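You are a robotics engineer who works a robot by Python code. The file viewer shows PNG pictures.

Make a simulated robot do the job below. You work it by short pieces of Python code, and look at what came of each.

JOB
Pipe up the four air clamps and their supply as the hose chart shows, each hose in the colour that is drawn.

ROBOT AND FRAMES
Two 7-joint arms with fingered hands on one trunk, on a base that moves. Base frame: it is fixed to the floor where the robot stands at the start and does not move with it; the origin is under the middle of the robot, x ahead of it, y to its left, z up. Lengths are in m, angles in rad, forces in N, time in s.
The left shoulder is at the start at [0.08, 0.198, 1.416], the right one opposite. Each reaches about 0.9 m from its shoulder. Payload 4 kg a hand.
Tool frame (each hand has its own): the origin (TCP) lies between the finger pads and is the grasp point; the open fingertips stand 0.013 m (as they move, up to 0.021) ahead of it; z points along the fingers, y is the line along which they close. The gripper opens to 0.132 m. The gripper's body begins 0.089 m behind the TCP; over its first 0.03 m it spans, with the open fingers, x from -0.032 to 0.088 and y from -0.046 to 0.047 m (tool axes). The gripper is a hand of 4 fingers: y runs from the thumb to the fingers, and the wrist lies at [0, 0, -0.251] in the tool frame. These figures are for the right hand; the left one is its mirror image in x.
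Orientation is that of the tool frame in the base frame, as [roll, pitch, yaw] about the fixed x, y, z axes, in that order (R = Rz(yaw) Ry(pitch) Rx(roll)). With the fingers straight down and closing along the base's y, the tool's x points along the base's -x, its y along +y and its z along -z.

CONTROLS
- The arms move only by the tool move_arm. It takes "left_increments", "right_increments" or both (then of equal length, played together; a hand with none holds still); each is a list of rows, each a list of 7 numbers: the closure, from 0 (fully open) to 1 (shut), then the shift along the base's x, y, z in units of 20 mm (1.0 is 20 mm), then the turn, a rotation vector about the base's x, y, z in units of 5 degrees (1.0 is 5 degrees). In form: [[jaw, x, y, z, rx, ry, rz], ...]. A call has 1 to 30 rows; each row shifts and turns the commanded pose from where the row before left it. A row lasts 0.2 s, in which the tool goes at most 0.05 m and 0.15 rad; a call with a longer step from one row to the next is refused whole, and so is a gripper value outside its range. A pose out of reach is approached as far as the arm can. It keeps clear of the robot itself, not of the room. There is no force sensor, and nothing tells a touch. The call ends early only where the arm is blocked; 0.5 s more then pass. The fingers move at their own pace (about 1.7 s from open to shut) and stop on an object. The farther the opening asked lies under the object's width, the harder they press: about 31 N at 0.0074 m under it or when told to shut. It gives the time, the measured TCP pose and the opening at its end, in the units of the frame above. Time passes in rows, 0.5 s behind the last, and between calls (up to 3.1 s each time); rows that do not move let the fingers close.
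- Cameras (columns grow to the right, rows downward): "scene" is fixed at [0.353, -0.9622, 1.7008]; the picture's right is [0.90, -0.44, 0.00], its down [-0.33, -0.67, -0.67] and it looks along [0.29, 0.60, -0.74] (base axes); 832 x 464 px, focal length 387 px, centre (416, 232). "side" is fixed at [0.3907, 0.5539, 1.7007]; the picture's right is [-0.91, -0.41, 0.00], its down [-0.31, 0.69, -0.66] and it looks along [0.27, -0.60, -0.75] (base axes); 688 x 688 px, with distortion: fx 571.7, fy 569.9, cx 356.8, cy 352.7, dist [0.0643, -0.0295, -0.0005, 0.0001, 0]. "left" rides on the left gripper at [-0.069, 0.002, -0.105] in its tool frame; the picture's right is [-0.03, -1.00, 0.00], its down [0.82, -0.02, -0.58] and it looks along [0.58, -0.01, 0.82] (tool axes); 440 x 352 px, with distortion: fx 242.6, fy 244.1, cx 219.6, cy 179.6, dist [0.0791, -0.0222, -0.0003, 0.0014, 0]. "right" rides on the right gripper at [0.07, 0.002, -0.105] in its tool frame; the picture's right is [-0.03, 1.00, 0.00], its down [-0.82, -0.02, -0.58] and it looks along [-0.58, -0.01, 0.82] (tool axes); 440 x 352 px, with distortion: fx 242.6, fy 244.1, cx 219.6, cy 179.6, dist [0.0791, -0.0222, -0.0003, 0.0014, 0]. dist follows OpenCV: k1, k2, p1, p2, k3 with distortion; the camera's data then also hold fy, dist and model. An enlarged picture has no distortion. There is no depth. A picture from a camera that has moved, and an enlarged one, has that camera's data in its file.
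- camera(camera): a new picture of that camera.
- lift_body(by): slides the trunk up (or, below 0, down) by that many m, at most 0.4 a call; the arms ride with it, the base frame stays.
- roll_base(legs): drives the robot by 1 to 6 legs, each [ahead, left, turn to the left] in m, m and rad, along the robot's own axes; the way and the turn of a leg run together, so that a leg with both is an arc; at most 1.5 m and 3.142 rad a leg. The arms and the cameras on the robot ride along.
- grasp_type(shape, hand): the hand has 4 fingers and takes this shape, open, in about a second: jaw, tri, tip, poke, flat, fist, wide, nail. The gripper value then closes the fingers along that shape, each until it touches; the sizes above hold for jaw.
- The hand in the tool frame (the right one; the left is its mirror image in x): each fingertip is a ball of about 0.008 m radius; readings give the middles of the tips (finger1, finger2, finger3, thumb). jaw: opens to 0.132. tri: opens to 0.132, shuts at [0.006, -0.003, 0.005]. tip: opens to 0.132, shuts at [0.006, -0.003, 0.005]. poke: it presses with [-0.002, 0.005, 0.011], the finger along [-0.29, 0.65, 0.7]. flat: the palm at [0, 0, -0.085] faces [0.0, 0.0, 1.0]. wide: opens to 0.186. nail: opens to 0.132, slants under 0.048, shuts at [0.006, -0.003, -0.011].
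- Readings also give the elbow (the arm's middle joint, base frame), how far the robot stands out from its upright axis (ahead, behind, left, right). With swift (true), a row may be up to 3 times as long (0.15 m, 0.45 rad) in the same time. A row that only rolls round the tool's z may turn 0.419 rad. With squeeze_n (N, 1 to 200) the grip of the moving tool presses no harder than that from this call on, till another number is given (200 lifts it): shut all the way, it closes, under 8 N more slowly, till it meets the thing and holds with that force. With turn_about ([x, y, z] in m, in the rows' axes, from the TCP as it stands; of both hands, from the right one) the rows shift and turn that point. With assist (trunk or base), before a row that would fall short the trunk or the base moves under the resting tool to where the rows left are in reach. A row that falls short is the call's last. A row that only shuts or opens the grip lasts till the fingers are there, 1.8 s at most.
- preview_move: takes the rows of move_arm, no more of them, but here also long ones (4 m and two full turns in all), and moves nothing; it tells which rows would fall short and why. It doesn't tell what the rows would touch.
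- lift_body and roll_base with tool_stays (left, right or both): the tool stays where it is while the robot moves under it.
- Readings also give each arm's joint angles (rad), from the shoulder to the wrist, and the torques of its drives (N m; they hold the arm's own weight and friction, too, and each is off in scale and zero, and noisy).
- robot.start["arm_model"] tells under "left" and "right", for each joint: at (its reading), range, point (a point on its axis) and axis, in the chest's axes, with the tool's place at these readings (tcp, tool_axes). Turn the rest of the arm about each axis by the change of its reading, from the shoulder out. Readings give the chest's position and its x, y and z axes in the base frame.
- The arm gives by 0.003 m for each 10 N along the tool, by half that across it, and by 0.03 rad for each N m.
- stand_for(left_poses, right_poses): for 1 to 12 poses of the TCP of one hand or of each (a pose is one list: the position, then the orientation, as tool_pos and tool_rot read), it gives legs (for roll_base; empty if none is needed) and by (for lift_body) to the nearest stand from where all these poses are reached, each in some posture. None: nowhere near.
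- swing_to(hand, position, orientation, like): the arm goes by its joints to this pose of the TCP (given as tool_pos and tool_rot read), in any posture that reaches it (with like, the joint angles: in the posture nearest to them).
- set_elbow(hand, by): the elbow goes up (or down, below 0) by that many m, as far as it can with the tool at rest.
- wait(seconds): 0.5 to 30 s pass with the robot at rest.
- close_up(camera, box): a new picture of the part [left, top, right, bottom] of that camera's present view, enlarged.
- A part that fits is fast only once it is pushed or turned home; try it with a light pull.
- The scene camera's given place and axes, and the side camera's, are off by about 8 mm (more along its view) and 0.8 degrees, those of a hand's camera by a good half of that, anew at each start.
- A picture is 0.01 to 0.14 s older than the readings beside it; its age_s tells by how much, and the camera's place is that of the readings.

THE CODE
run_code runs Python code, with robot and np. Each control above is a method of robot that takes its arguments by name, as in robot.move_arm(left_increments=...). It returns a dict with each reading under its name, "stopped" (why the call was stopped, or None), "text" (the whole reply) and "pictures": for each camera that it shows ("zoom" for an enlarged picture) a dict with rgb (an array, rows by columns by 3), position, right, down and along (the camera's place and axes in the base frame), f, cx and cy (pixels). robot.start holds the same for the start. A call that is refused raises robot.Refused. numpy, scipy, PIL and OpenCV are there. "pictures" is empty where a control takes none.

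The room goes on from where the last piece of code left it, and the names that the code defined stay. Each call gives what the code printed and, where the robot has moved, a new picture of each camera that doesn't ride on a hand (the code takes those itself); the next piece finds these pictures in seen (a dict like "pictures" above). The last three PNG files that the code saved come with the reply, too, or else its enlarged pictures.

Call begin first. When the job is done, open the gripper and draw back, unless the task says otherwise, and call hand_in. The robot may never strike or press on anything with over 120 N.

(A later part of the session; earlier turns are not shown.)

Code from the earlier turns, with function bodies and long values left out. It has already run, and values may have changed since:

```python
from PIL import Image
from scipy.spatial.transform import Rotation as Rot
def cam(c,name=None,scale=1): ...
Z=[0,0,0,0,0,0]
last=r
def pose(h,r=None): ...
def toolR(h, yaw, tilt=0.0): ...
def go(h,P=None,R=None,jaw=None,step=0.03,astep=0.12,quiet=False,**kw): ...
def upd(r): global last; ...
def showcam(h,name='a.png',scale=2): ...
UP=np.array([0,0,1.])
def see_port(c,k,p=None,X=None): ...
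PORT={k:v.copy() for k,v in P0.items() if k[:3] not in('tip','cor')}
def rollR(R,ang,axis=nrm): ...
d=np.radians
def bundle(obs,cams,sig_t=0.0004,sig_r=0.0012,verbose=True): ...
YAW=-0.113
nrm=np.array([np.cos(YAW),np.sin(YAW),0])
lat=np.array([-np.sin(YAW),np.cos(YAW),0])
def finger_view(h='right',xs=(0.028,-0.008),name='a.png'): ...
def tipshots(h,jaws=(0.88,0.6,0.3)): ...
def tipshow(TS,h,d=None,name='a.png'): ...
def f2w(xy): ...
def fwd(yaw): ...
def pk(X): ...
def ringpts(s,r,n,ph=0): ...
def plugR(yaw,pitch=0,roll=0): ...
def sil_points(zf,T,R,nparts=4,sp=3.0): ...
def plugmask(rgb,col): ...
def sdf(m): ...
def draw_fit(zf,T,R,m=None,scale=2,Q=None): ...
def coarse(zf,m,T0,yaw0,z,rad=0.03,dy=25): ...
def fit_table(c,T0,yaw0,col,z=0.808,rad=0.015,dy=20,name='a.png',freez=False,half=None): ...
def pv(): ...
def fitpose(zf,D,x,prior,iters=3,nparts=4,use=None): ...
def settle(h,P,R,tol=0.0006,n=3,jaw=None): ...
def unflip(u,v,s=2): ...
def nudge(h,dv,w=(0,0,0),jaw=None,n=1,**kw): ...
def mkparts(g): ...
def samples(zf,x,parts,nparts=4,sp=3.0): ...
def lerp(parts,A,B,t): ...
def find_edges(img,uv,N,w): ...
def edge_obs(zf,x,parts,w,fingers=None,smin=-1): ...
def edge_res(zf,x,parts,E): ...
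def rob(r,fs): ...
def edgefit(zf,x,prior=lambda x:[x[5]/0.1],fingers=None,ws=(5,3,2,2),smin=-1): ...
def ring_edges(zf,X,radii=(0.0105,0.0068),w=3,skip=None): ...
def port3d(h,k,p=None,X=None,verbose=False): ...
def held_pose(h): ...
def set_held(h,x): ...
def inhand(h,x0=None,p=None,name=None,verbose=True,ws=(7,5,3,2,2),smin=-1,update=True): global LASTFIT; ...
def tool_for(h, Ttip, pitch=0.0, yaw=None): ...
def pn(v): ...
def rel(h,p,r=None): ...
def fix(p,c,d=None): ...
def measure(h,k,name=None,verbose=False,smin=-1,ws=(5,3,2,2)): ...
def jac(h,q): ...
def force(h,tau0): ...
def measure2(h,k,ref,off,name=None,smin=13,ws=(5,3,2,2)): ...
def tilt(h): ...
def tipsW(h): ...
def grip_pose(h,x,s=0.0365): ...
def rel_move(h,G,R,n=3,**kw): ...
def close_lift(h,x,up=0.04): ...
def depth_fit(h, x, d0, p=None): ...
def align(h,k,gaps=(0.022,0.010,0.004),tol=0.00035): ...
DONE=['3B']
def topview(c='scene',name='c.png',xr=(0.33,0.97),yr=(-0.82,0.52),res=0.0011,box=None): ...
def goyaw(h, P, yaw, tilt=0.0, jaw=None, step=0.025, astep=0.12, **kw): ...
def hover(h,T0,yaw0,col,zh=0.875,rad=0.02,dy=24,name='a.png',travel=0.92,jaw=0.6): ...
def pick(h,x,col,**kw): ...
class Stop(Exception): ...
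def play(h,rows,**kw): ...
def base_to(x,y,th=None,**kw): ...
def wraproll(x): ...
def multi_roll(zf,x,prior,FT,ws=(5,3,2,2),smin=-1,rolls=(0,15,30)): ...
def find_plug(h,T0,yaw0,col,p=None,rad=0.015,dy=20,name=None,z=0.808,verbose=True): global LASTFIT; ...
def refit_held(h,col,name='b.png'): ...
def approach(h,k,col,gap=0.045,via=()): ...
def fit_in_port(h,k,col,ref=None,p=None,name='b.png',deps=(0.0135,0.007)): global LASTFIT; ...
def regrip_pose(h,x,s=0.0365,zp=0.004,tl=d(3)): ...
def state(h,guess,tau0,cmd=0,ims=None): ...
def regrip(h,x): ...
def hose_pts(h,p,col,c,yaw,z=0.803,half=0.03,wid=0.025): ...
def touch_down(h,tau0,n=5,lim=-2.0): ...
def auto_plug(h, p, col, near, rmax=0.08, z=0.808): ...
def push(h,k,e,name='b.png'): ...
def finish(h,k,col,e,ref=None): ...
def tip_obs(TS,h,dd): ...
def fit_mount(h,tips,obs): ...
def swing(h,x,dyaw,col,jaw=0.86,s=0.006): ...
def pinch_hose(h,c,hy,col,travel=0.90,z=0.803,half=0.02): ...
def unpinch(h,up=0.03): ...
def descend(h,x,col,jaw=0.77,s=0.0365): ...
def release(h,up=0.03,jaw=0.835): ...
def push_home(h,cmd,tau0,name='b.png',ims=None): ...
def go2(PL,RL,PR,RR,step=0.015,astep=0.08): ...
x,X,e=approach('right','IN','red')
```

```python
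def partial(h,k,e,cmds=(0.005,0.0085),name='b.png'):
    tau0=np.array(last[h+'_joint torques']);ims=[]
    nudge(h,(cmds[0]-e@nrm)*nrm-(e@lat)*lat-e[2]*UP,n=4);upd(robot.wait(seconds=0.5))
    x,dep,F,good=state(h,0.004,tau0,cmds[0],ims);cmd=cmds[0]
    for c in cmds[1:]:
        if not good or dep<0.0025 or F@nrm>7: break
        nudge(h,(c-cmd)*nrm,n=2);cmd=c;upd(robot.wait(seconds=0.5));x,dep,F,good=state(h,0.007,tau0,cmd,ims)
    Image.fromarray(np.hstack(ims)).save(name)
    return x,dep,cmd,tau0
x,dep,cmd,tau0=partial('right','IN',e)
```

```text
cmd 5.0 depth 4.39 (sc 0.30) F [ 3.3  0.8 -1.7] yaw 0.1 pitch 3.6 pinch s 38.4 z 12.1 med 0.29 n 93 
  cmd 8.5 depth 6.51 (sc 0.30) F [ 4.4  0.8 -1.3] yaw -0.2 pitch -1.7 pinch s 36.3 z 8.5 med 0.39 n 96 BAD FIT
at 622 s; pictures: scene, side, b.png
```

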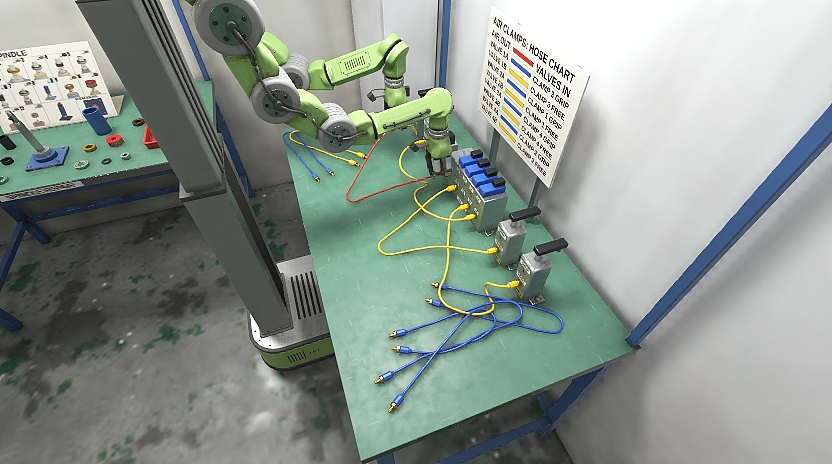

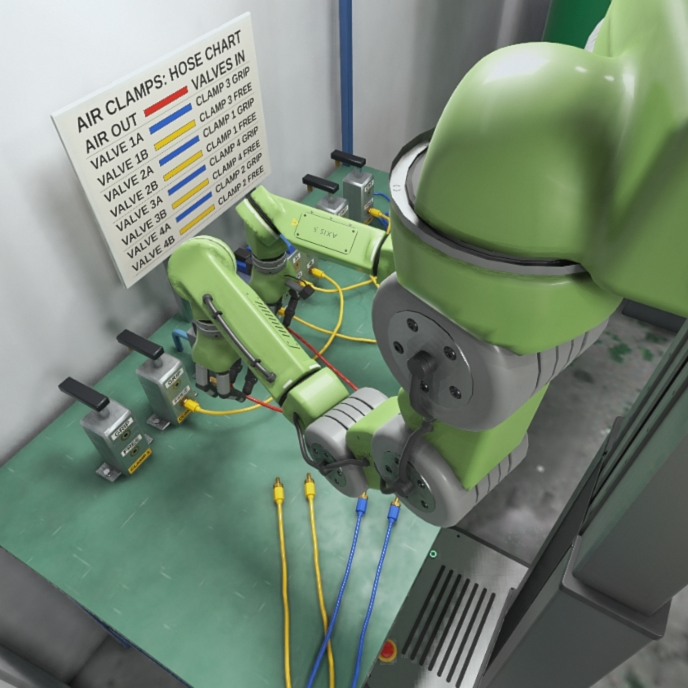

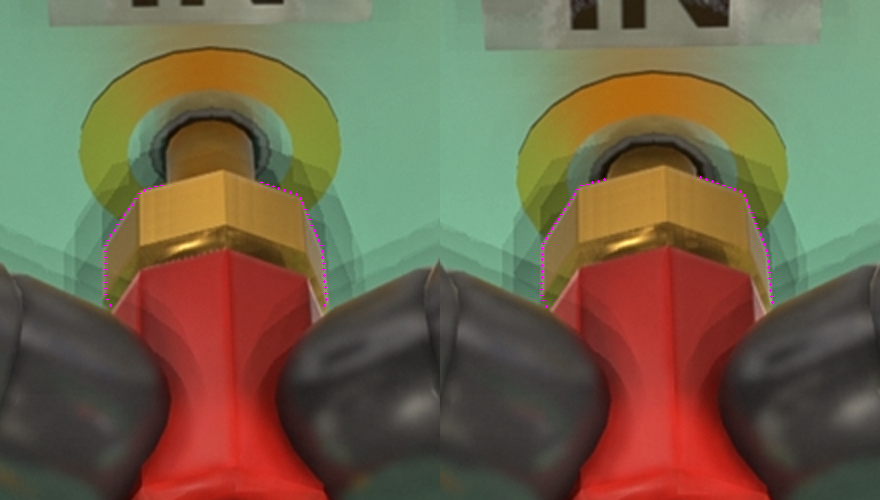

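```python
h='right'
nudge(h,0.002*nrm,n=2);upd(robot.wait(seconds=0.5));x,dep,F,good=state(h,0.007,tau0,0.0105)
def reopen(h,k,col,ref=None,zp=None,s=0.0365):
    zp=zp or (0.0046 if h=='right' else 0.0072)
    play(h,[[0.93]+Z]*2+[[0.89]+Z]*2+[[0.86]+Z]*2+[[0.835]+Z]*2);upd(robot.wait(seconds=0.5))
    x,dep=fit_in_port(h,k,col,ref,name='c.png',deps=(0.008,0.006))
    G,R=regrip_pose(h,x,s,zp);print('move',pn(G-pose(h)[0]),np.degrees(Rot.from_matrix(R@pose(h)[1].T).as_rotvec()))
    return x,dep,G,R
x,dep,G,R=reopen(h,'IN','red')
```

```text
cmd 10.5 depth 7.23 (sc 0.30) F [ 7.   1.  -1.6] yaw -0.4 pitch -0.0 pinch s 37.0 z 9.8 med 0.28 n 95 
IN in port [ 7.9   1.27 -3.61] yaw -0.9 pitch 0.9 roll 27.3 depth 5.77 sc 0.30 med 0.22 n 128
move [-2.17  0.39 -7.28] [-0.1622 -0.5782 -0.8754]
at 625 s; pictures: scene, side, c.png
```

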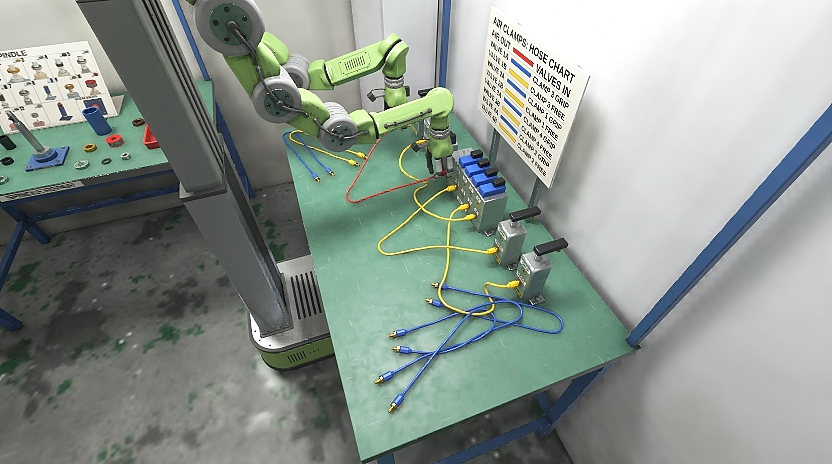

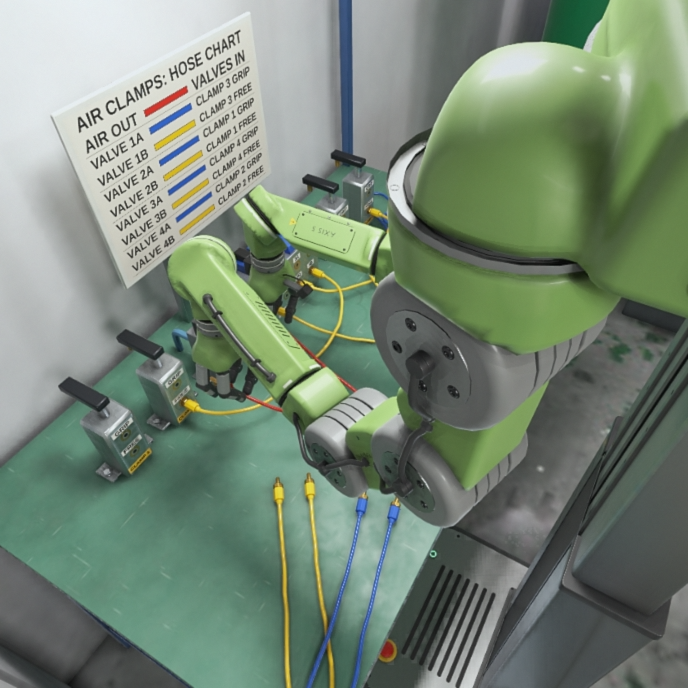

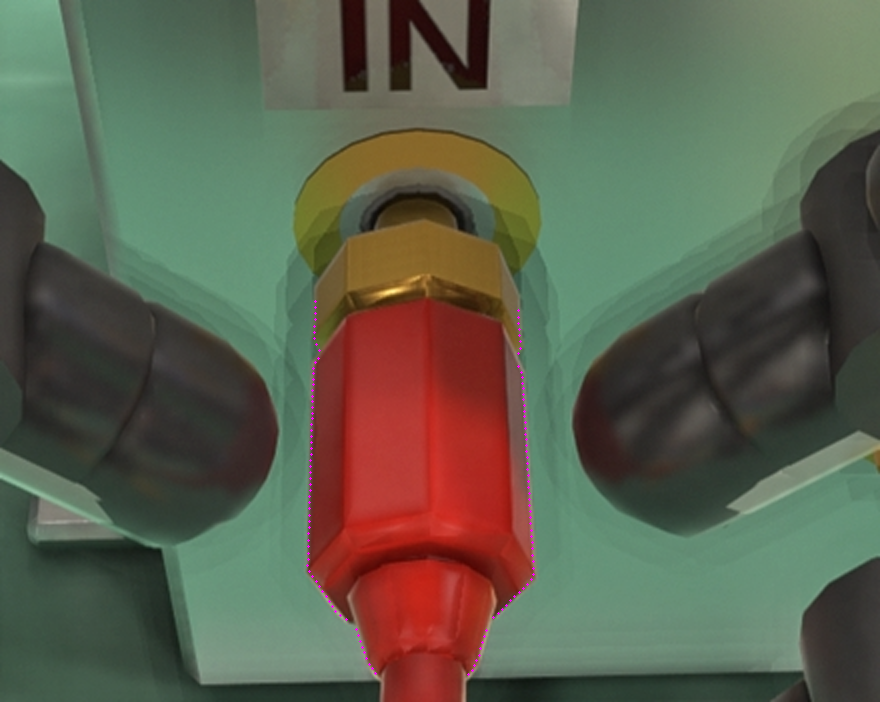

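```python
def snap_z(h,x,k,dz=-0.0005):
    Pt,Rt=pose(h);C=Pt+Rt@np.array([0.07 if h=='right' else -0.069,0.002,-0.105])
    m=x[:3]-0.03*plugR(*x[3:])[:,0];v=(m-C)/np.linalg.norm(m-C)
    x=x.copy();x[:3]+=v*(PORT[k][2]+dz-x[2])/v[2];x[4]=0;return x
def reclose(h,x,k,zp=None,s=0.0365):
    zp=zp or (0.0046 if h=='right' else 0.0072)
    x=snap_z(h,x,k);x[3]=YAW+0.5*(x[3]-YAW);G,R=regrip_pose(h,x,s,zp);print('move',pn(G-pose(h)[0]))
    rel_move(h,G,R,n=3);upd(robot.wait(seconds=0.5));set_held(h,x)
    tau0=np.array(last[h+'_joint torques'])
    play(h,[[0.87]+Z]*2+[[0.92]+Z]*2+[[1.0]+Z]*3);upd(robot.wait(seconds=0.5));print(last[h+'_fingertips'])
    ims=[];x,dep,F,good=state(h,0.006,tau0,0,ims);Image.fromarray(ims[0]).save('b.png')
    return x,dep,F,good,tau0
x,dep,F,good,tau0=reclose(h,x,'IN');showcam(h)
```

```text
move [-4.85  0.01 -3.63]
[[0.0177, 0.0035, 0.0035], [-0.0173, 0.0131, 0.0049], [-0.0183, -0.013, 0.0053], [0.0178, -0.0081, 0.004]]
  cmd 0.0 depth 7.05 (sc 0.30) F [-0.1 -0.7 -2.7] yaw -0.0 pitch 4.7 pinch s 39.4 z 10.1 med 0.29 n 107
at 630 s; pictures: scene, side, b.png, a.png
```

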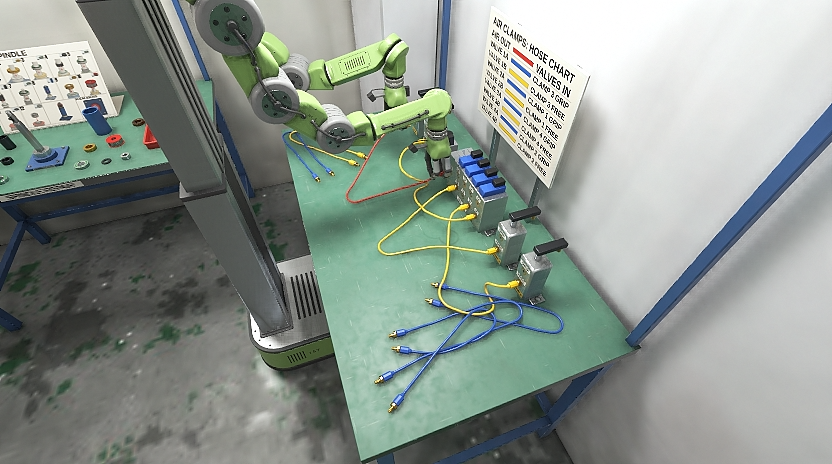

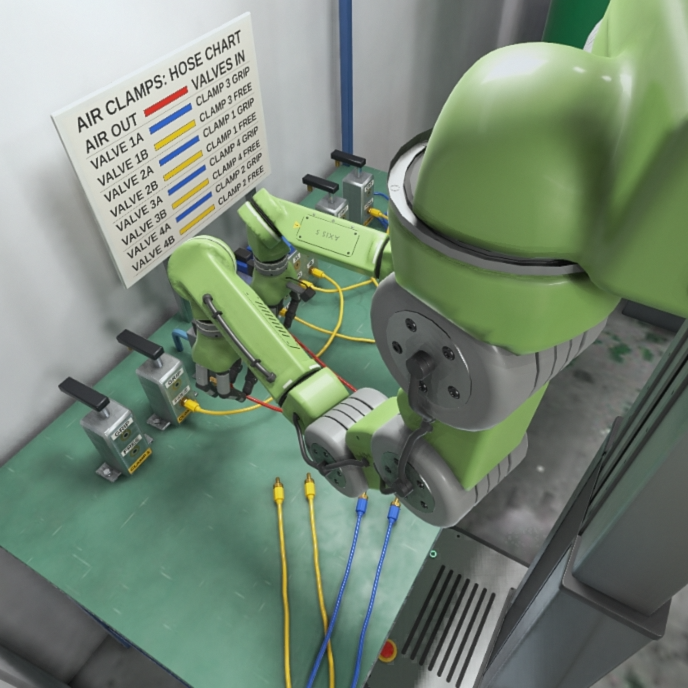

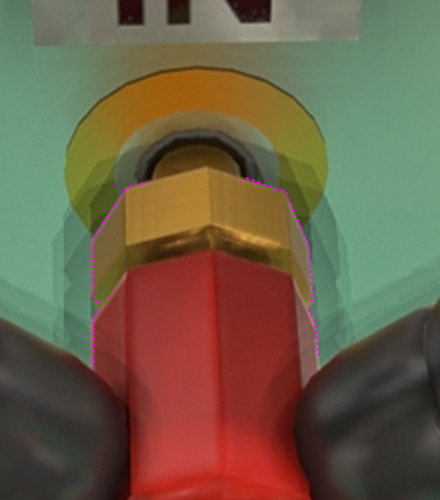

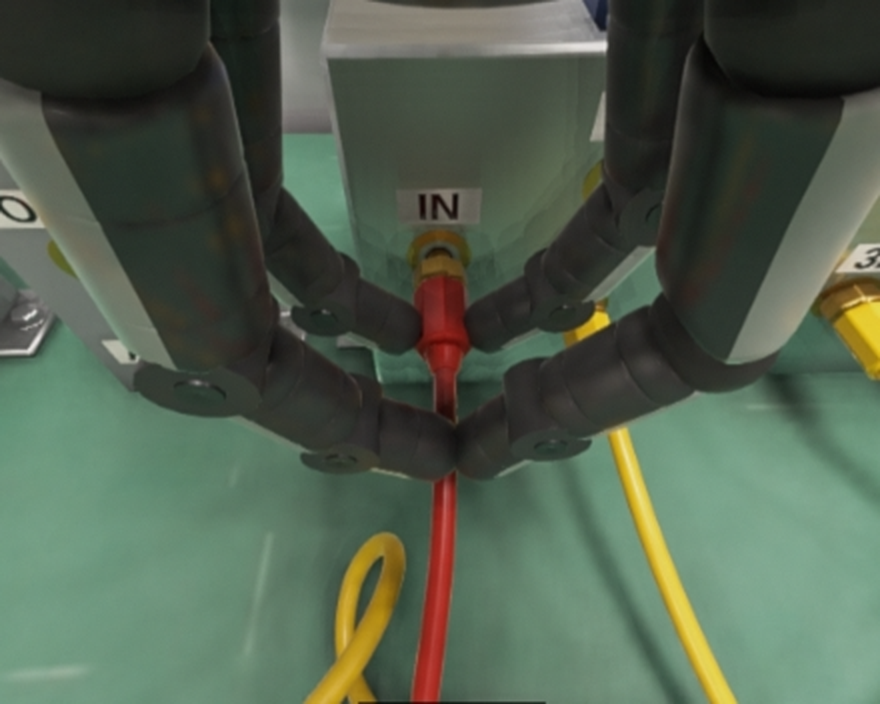

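```python
ok=push_home(h,0.007,tau0);print(ok)
```

```text
cmd 16.5 depth 10.91 (sc 0.26) F [ 9.5  0.4 -4.9] yaw -2.6 pitch 6.6 pinch s 38.7 z 10.3 med 0.43 n 100 BAD FIT
not home
False
at 635 s; pictures: scene, side, b.png
```

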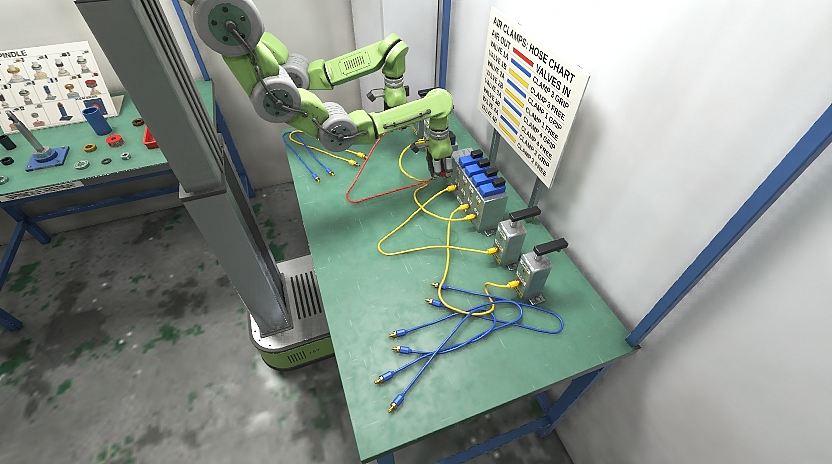

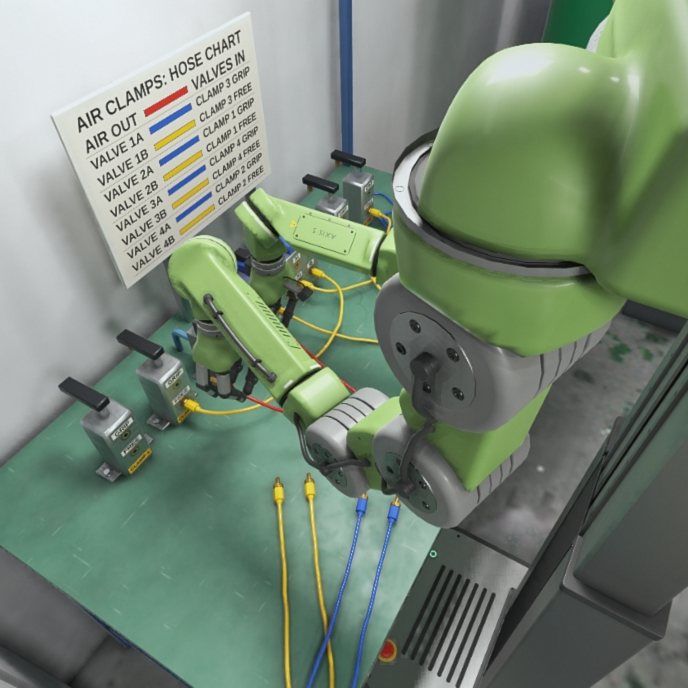

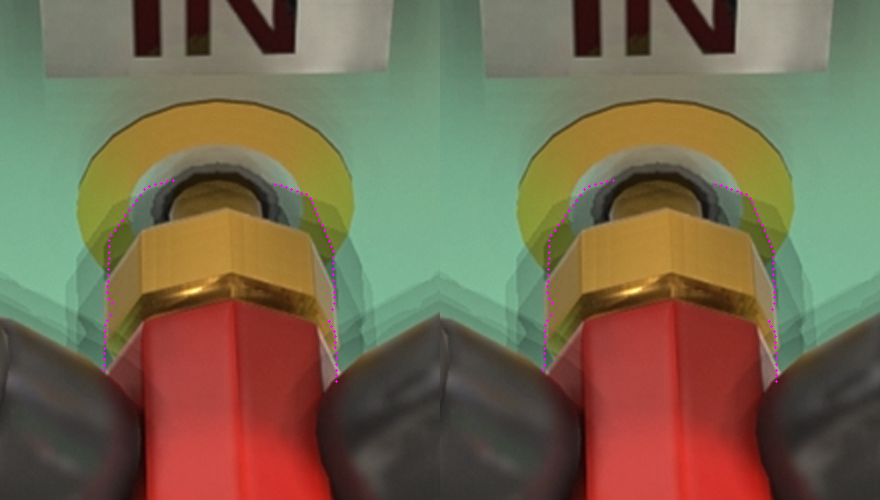

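```python
nudge(h,-0.004*nrm,n=2)
x,dep,G,R=reopen(h,'IN','red')
print(last['right_fingertips'],pose(h)[0]-PORT['IN'])
```

```text
IN in port [ 7.8   0.84 -3.08] yaw -0.5 pitch 1.3 roll 27.3 depth 5.41 sc 0.30 med 0.21 n 127
move [-3.49 -0.37 -3.22] [0.2932 0.2319 0.0712]
[[0.0178, 0.019, 0.0049], [-0.0185, 0.0199, 0.0065], [-0.0181, -0.019, 0.0062], [0.0176, -0.0194, 0.0054]] [-0.043   0.0066  0.003 ]
at 640 s; pictures: scene, side, c.png
```

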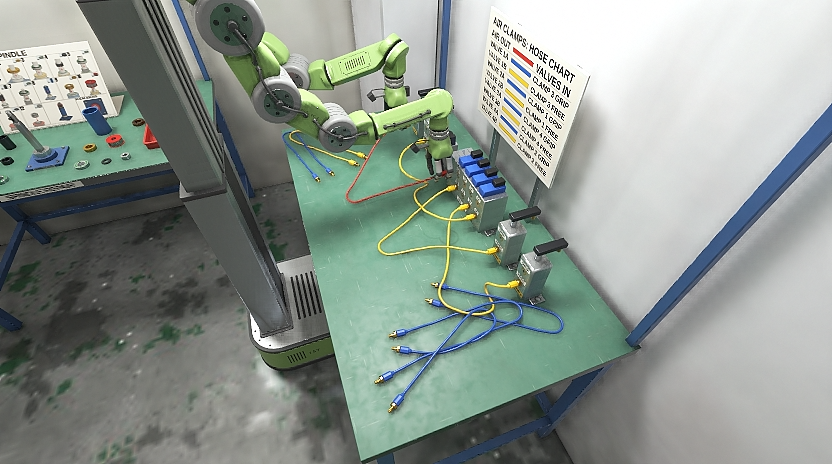

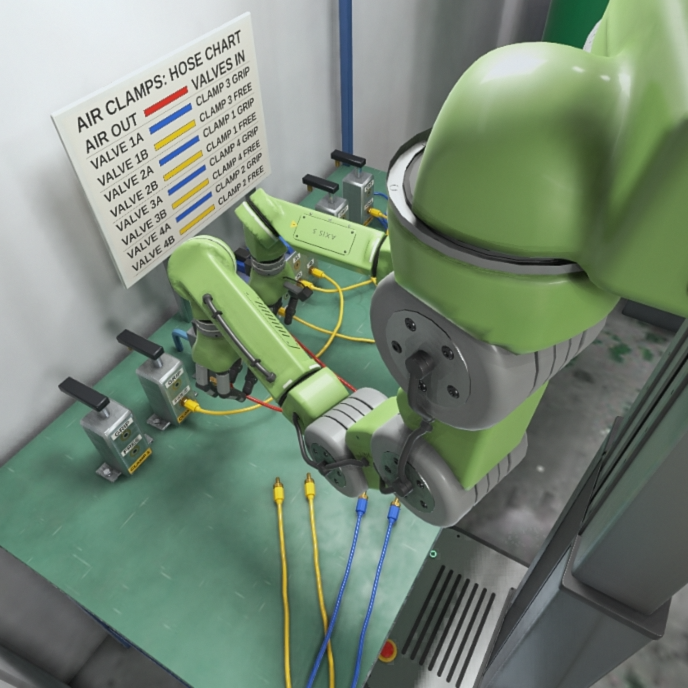

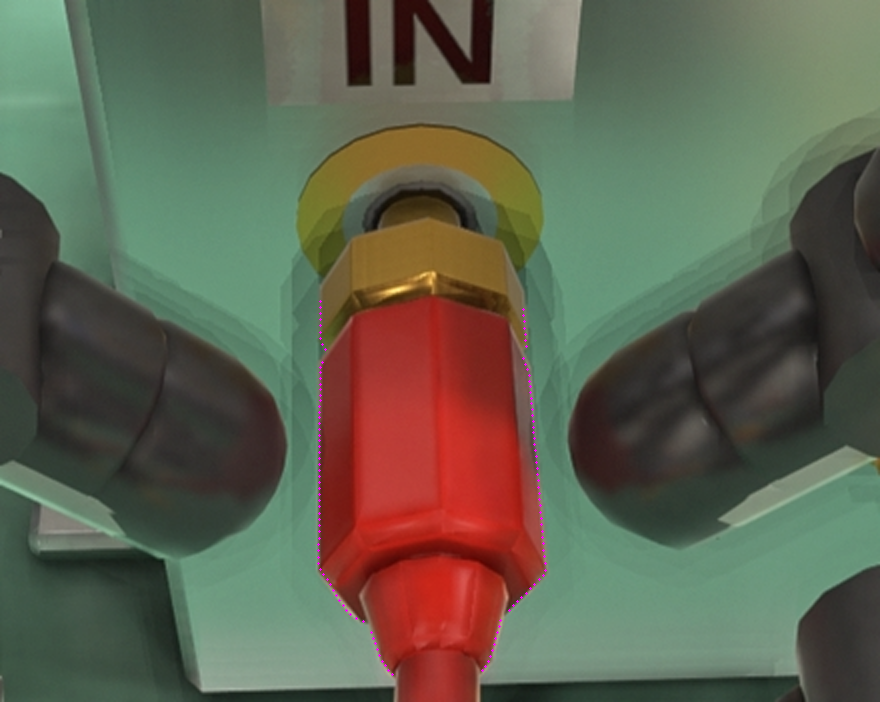

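```python
def reclose2(h,x,zp=None,s=0.039):
    zp=zp or (0.0046 if h=='right' else 0.0072)
    x=x.copy();x[3]=YAW+0.5*(x[3]-YAW);G,R=regrip_pose(h,x,s,zp);print('move',pn(G-pose(h)[0]))
    rel_move(h,G,R,n=3);upd(robot.wait(seconds=0.5));set_held(h,x)
    tau0=np.array(last[h+'_joint torques'])
    play(h,[[0.87]+Z]*2+[[0.92]+Z]*2+[[1.0]+Z]*3);upd(robot.wait(seconds=0.5));print(last[h+'_fingertips'])
    ims=[];x=inhand(h,smin=13,ws=(12,7,4,2,2),verbose=False);x,dep,F,good=state(h,0.006,tau0,0,ims);Image.fromarray(LASTFIT['im']).save('b.png')
    return x,dep,F,good,tau0
x,dep,F,good,tau0=reclose2(h,x);showcam(h)
```

```text
move [-5.99 -0.6  -3.28]
[[0.0178, 0.006, 0.0004], [-0.0186, 0.0118, 0.0023], [-0.0181, -0.0126, 0.0031], [0.0187, -0.0091, 0.002]]
  cmd 0.0 depth 7.48 (sc 0.30) F [ 0.6 -0.3  1.6] yaw 0.9 pitch 0.2 pinch s 40.2 z 2.4 med 0.31 n 106
at 644 s; pictures: scene, side, b.png, a.png
```

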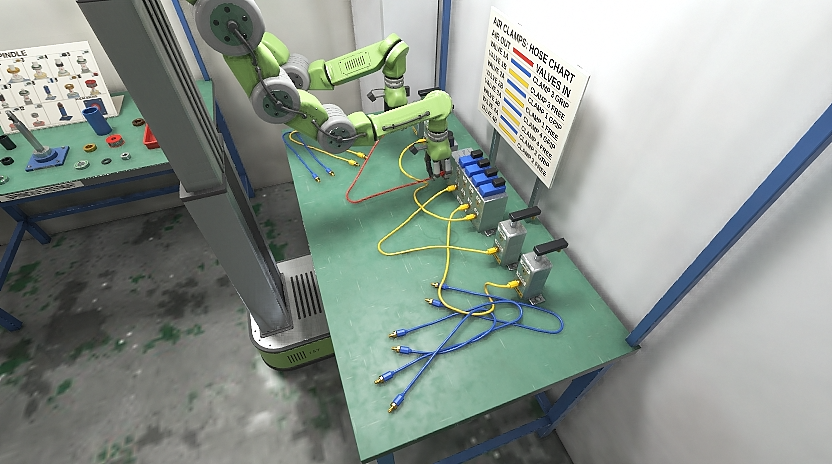

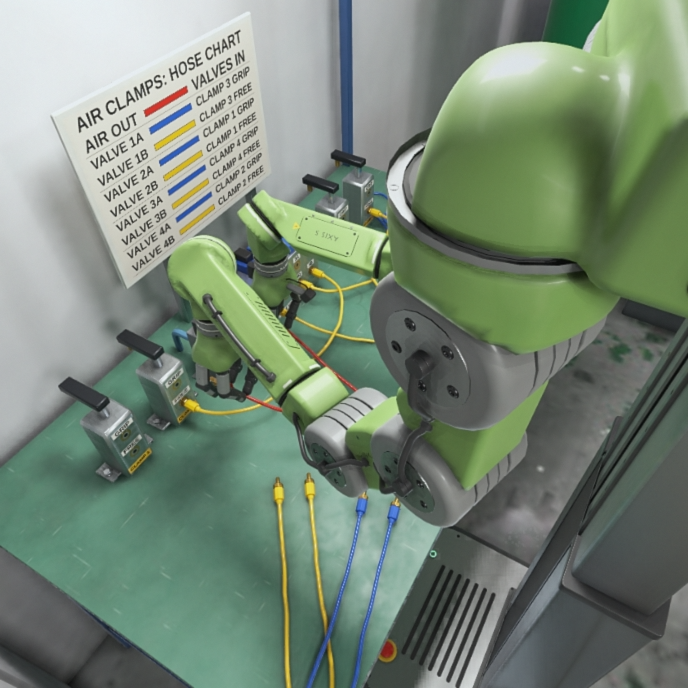

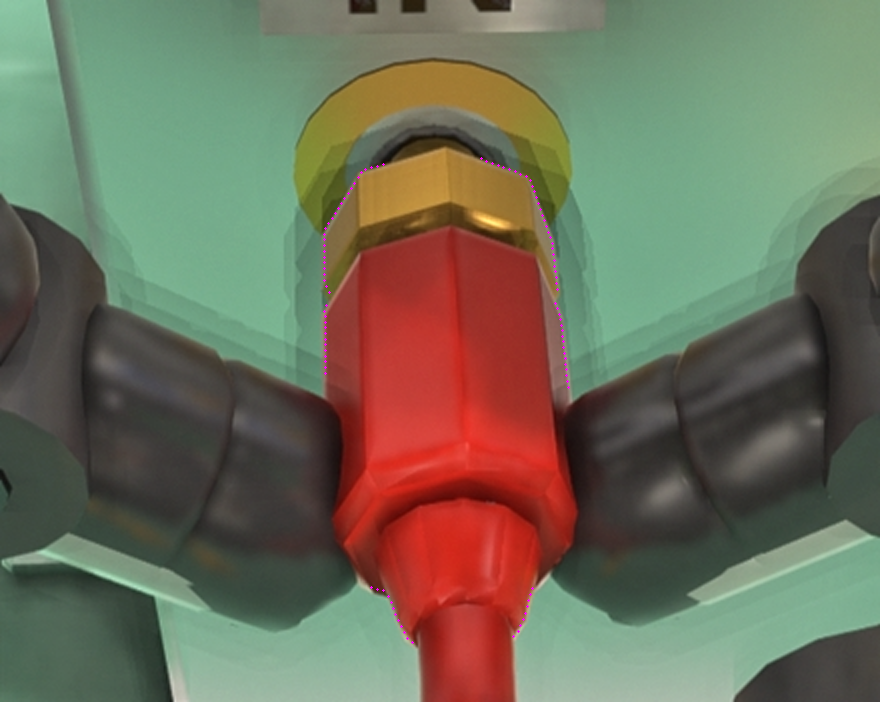

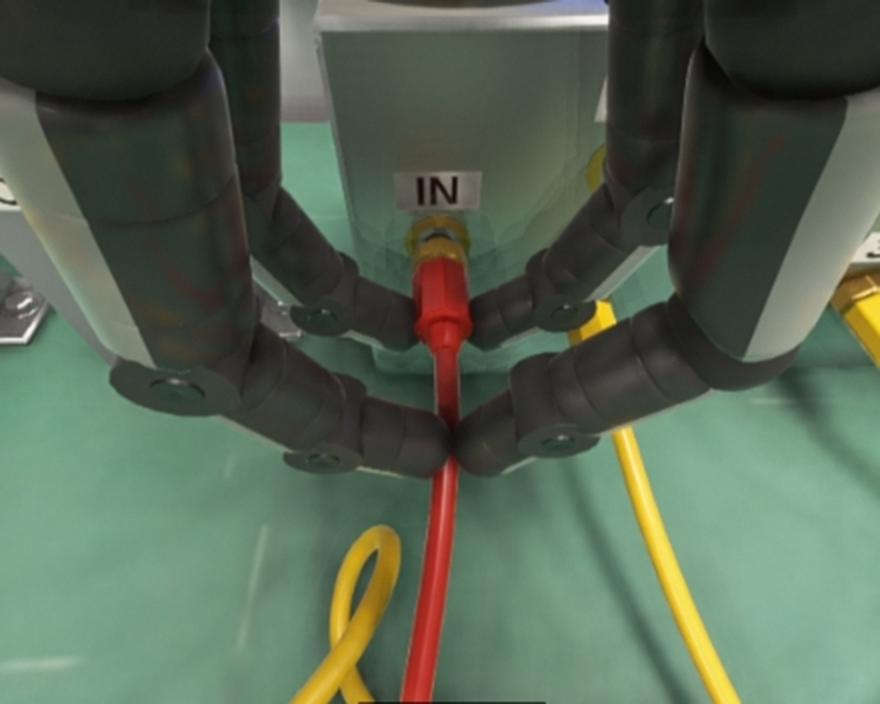

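```python
def push_steps(h,cmd,tau0,stepz=0.003,cmax=0.028,name='b.png',guess=0.009):
    fs=1.0 if h=='right' else 1.45;ims=[]
    while cmd<cmax:
        nudge(h,stepz*nrm,n=2);cmd+=stepz;upd(robot.wait(seconds=0.5))
        x,dep,F,good=state(h,guess,tau0,cmd,ims)
        if not good or dep>0.0124 or F@nrm>30*fs or LASTFIT['s']<0.030: break
    Image.fromarray(np.hstack(ims[:1]+ims[-2:])).save(name)
    return x,dep,F,good,cmd
x,dep,F,good,cmd=push_steps(h,0.0075,tau0)
```

```text
cmd 10.5 depth 7.38 (sc 0.30) F [5.2 0.5 0.7] yaw 0.5 pitch 1.4 pinch s 40.0 z 2.4 med 0.26 n 106 
  cmd 13.5 depth 7.75 (sc 0.30) F [ 9.5 -0.4  0.7] yaw 1.1 pitch 3.2 pinch s 39.9 z 2.5 med 0.33 n 106 
  cmd 16.5 depth 8.84 (sc 0.30) F [13.7 -0.3  1.2] yaw 1.0 pitch 2.2 pinch s 39.5 z 2.2 med 0.35 n 105 BAD FIT
at 647 s; pictures: scene, side, b.png
```

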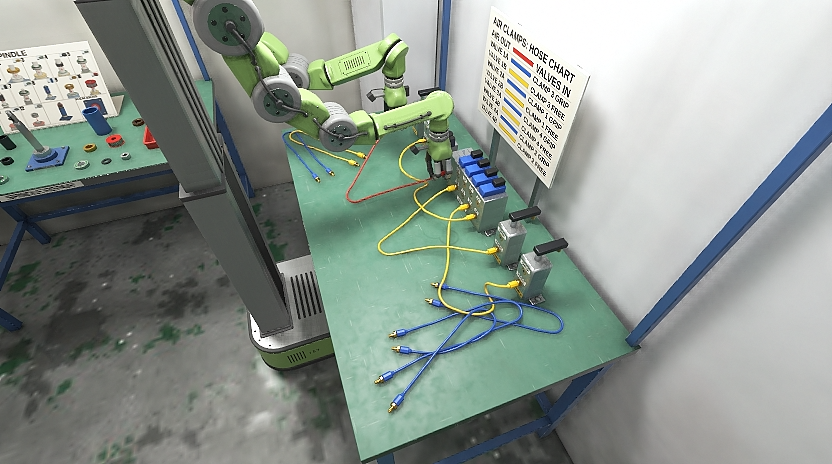

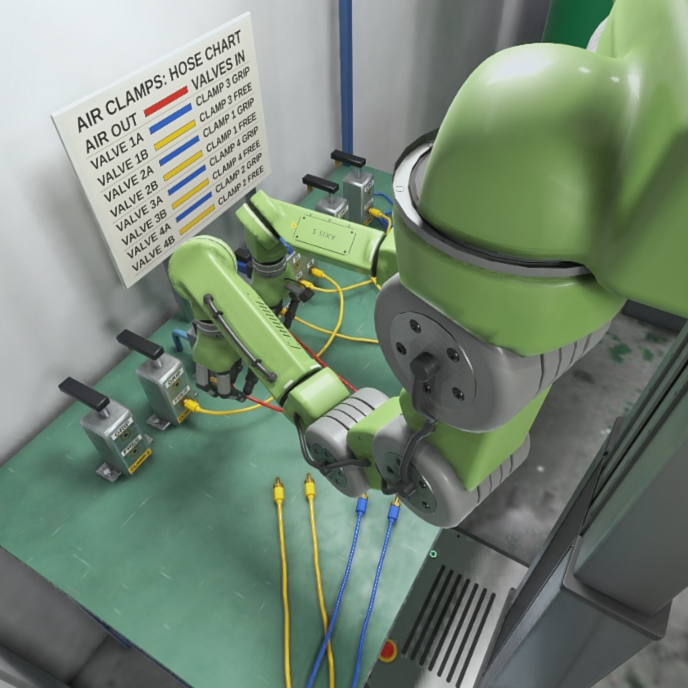

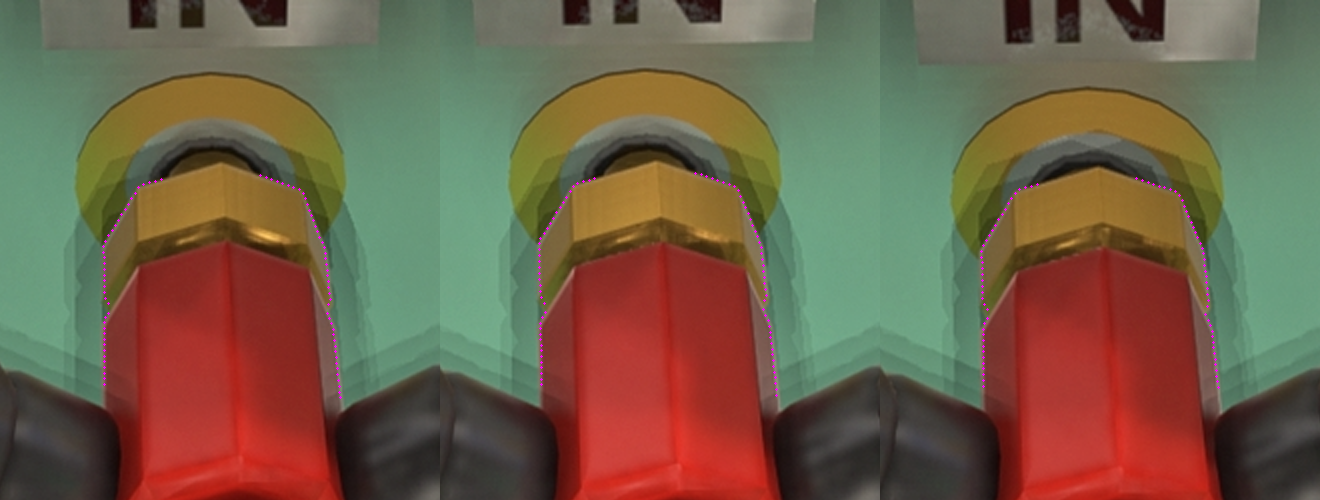

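```python
def state(h,guess,tau0,cmd=0,ims=None):
    p=cam(h);x=inhand(h,p=p,verbose=False,smin=13,ws=(7,4,2,2),update=False);fit=LASTFIT
    if fit['med']>0.36:
        f1,x1=fit,x
        x=inhand(h,p=p,verbose=False,smin=13,ws=(16,10,6,3,2,2),update=False);fit=LASTFIT
        if f1['med']<fit['med']: fit,x=f1,x1;globals()['LASTFIT']=f1
    good=fit['med']<0.40 and fit['n']>40
    if good: set_held(h,x)
    dep,sc=depth_fit(h,x,guess,p);F=force(h,tau0);good=good and sc>0.12
    print('  cmd %.1f depth %.2f (sc %.2f) F'%(cmd*1000,dep*1000,sc),np.round(pn(F)/1000,1),'yaw %.1f pitch %.1f pinch s %.1f z %.1f med %.2f n %d'%(np.degrees(x[3]-YAW),np.degrees(x[4]),fit['s']*1000,fit['pin'][2]*1000,fit['med'],fit['n']),'' if good else 'BAD FIT')
    if ims is not None: ims.append(fit['im'][:500,220:660])
    return x,dep,F,good
x,dep,F,good,cmd=push_steps(h,cmd,tau0,guess=0.012)
```

```text
cmd 19.5 depth 12.81 (sc 0.30) F [12.3 -0.5  1.4] yaw 0.8 pitch -1.0 pinch s 37.8 z -0.4 med 0.28 n 98
at 648 s; pictures: scene, side, b.png
```

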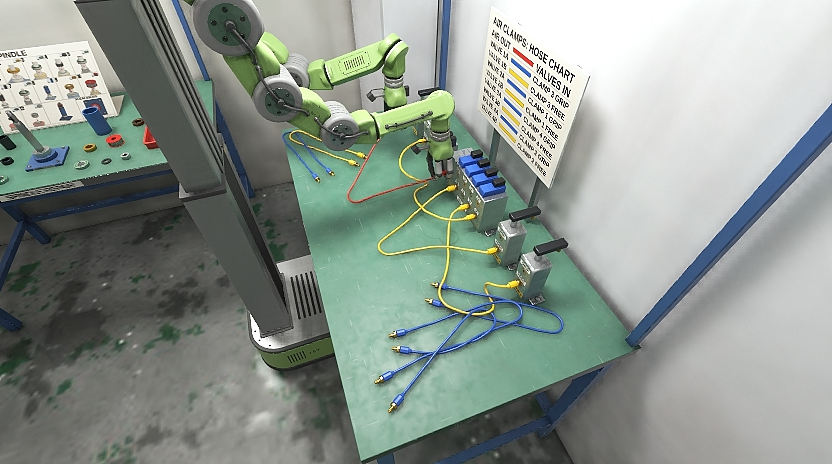

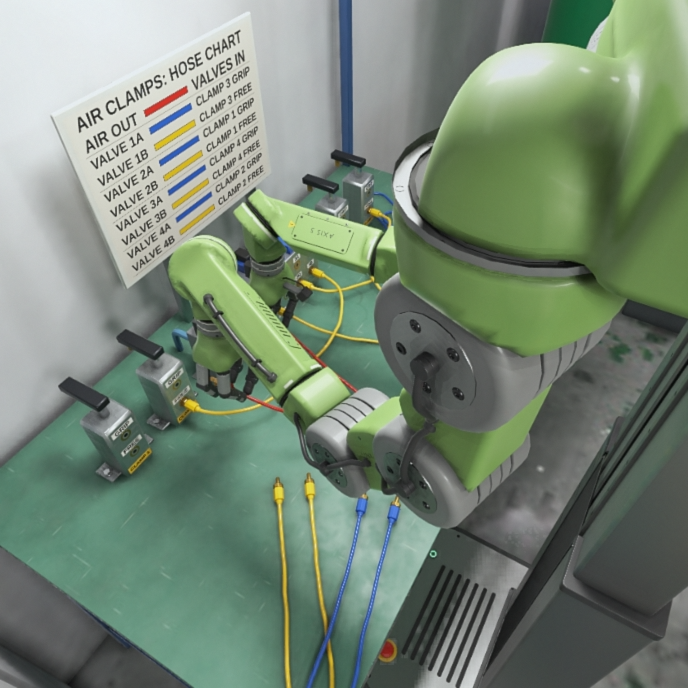

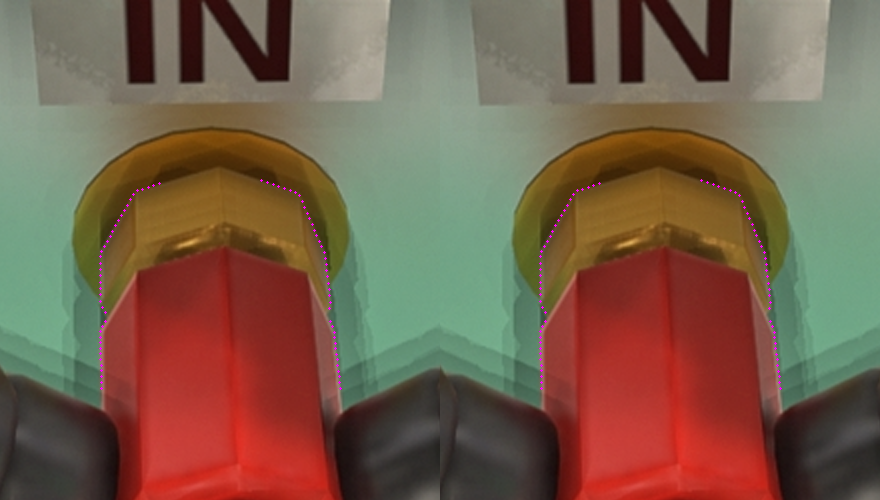

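```python
def seat_test(h,k,col,cmd,tau0,ref=None,extra=0.002):
    fs=1.0 if h=='right' else 1.45;ims=[]
    def step(to):
        nonlocal cmd
        nudge(h,(to-cmd)*nrm,n=max(2,int(abs(to-cmd)/0.002)));cmd=to;upd(robot.wait(seconds=0.5))
        return state(h,0.0125,tau0,cmd,ims)
    x,dep,F,good=step(cmd+extra)
    x,dep,F,good=step(cmd-max(0,F@nrm)/fs*0.00052-0.0028)
    if good and F@nrm>-3.5*fs: x,dep,F,good=step(cmd-0.002)
    Image.fromarray(np.hstack(ims)).save('b.png')
    if not good or dep<0.0124: print('came out or bad fit');return False
    nudge(h,-(F@nrm)/fs*0.0005*nrm,n=2)
    release(h);x,dep=fit_in_port(h,k,col,ref,name='c.png')
    if dep>0.0124 and LASTFIT['med']<0.35: DONE.append(k)
    else: print('CHECK',k)
    showcam(h);return True
seat_test(h,'IN','red',cmd,tau0,ref='1A');print(DONE)
```

```text
cmd 21.5 depth 12.84 (sc 0.30) F [15.6 -0.2  0.1] yaw 0.5 pitch -0.6 pinch s 37.6 z -0.5 med 0.30 n 99 
  cmd 10.6 depth 13.33 (sc 0.30) F [-4.5 -1.2  3.7] yaw 1.3 pitch -3.0 pinch s 38.5 z -0.3 med 0.22 n 95 
IN in port [14.59  0.34 -0.49] yaw 0.7 pitch 0.8 roll 22.1 depth 13.72 sc 0.30 med 0.14 n 119
['3B', 'C4F', '1B', 'C3F', '4B', 'C2F', 'IN']
at 657 s; pictures: scene, side, b.png, c.png, a.png
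```

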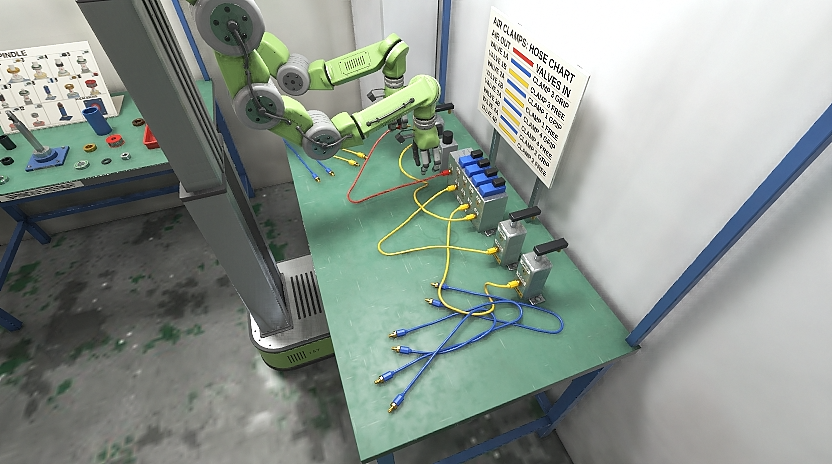

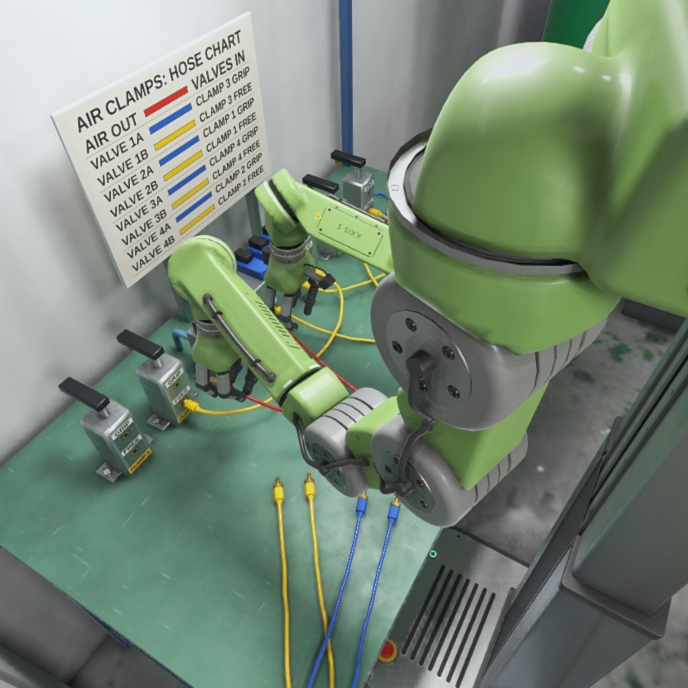

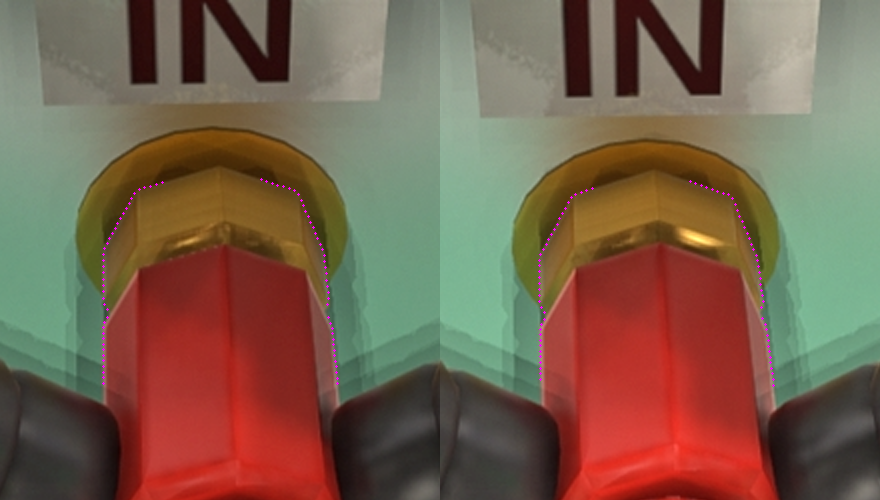

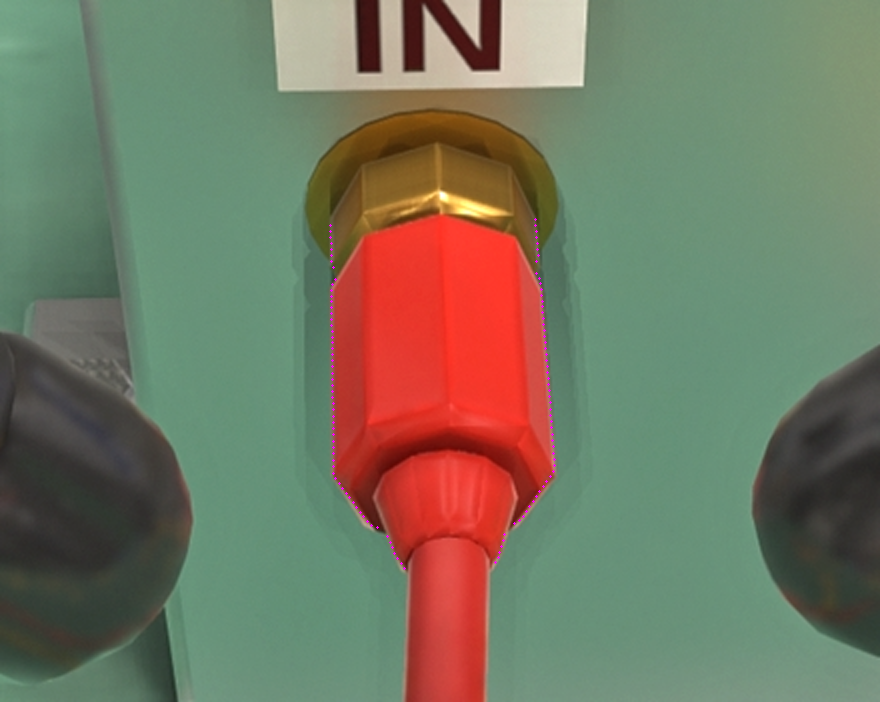

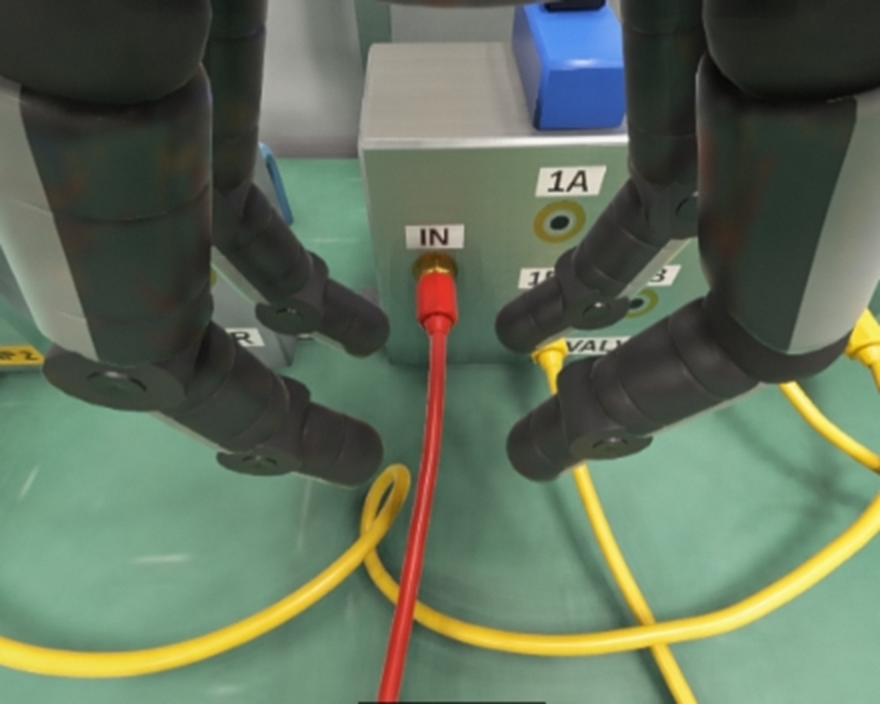

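```python
go('right',np.array([0.78,-0.10,0.96]),toolR('right',YAW),quiet=True)
go('right',np.array([0.76,-0.24,0.96]),toolR('right',YAW),jaw=0.6)
h='left'
x,X,e=approach(h,'OUT','red',via=[((0.81,0.01,0.94),YAW)]);showcam(h)
```

```text
right at [ 0.7622 -0.2411  0.959 ] err [ 2.2 -1.1 -1. ] rot err [ 0.2563  0.4322 -0.0348] q [0.22, -0.126, 0.712, 1.318, 2.189, 2.461, 0.405]
left at [0.8097 0.0112 0.9388] err [-0.3  1.2 -1.2] rot err [-0.0081  0.2315  0.1147] q [-0.501, 0.264, 0.333, 1.223, 2.304, 2.3, 1.225]
left at [0.8194 0.0062 0.8876] err [ 0.5114 -0.3176  0.847 ] rot err [-0.212  -0.0468 -0.1448] q [-0.506, 0.319, 0.199, 1.157, 2.457, 2.019, 1.396]
plug ypr [-6.7 -0.8 65.9] in tool tip [55.8 -0.2 14.6] pinch s 37.8 y -0.5 z 13.0 relpitch -2.5 med 0.38 n 130
OUT tip-port [-45.16  -2.03   2.59] yaw -0.2 pitch -0.8 | pinch s 37.8 y -0.5 z 12.9 med 0.39 n 130 | port [ 0.8   1.69 -2.65] [96, 96]
OUT tip-port [-21.28   0.76  -1.04] yaw -0.3 pitch -0.3 | pinch s 38.2 y -0.5 z 13.6 med 0.38 n 132 | port [ 1.44  1.23 -2.19] [96, 73]
OUT tip-port [-9.24 -0.45 -1.13] yaw -0.4 pitch 0.4 | pinch s 38.7 y -0.5 z 14.3 med 0.48 n 132 | port [ 0.55  1.24 -2.38] [46, 25]
Traceback (most recent call last):
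  File "code109", line 4, in <module>
    x,X,e=approach(h,'OUT','red',via=[((0.81,0.01,0.94),YAW)]);showcam(h)
          ~~~~~~~~^^^^^^^^^^^^^^^^^^^^^^^^^^^^^^^^^^^^^^^^^^^^
  File "code59", line 9, in approach
    return align(h,k)
  File "code51", line 21, in align
    if LASTFIT['med']>0.4 or LASTFIT['n']<60: raise RuntimeError('plug fit poor')
                                              ^^^^^^^^^^^^^^^^^^^^^^^^^^^^^^^^^^^
RuntimeError: plug fit poor
at 666 s; pictures: scene, side, b.png
```

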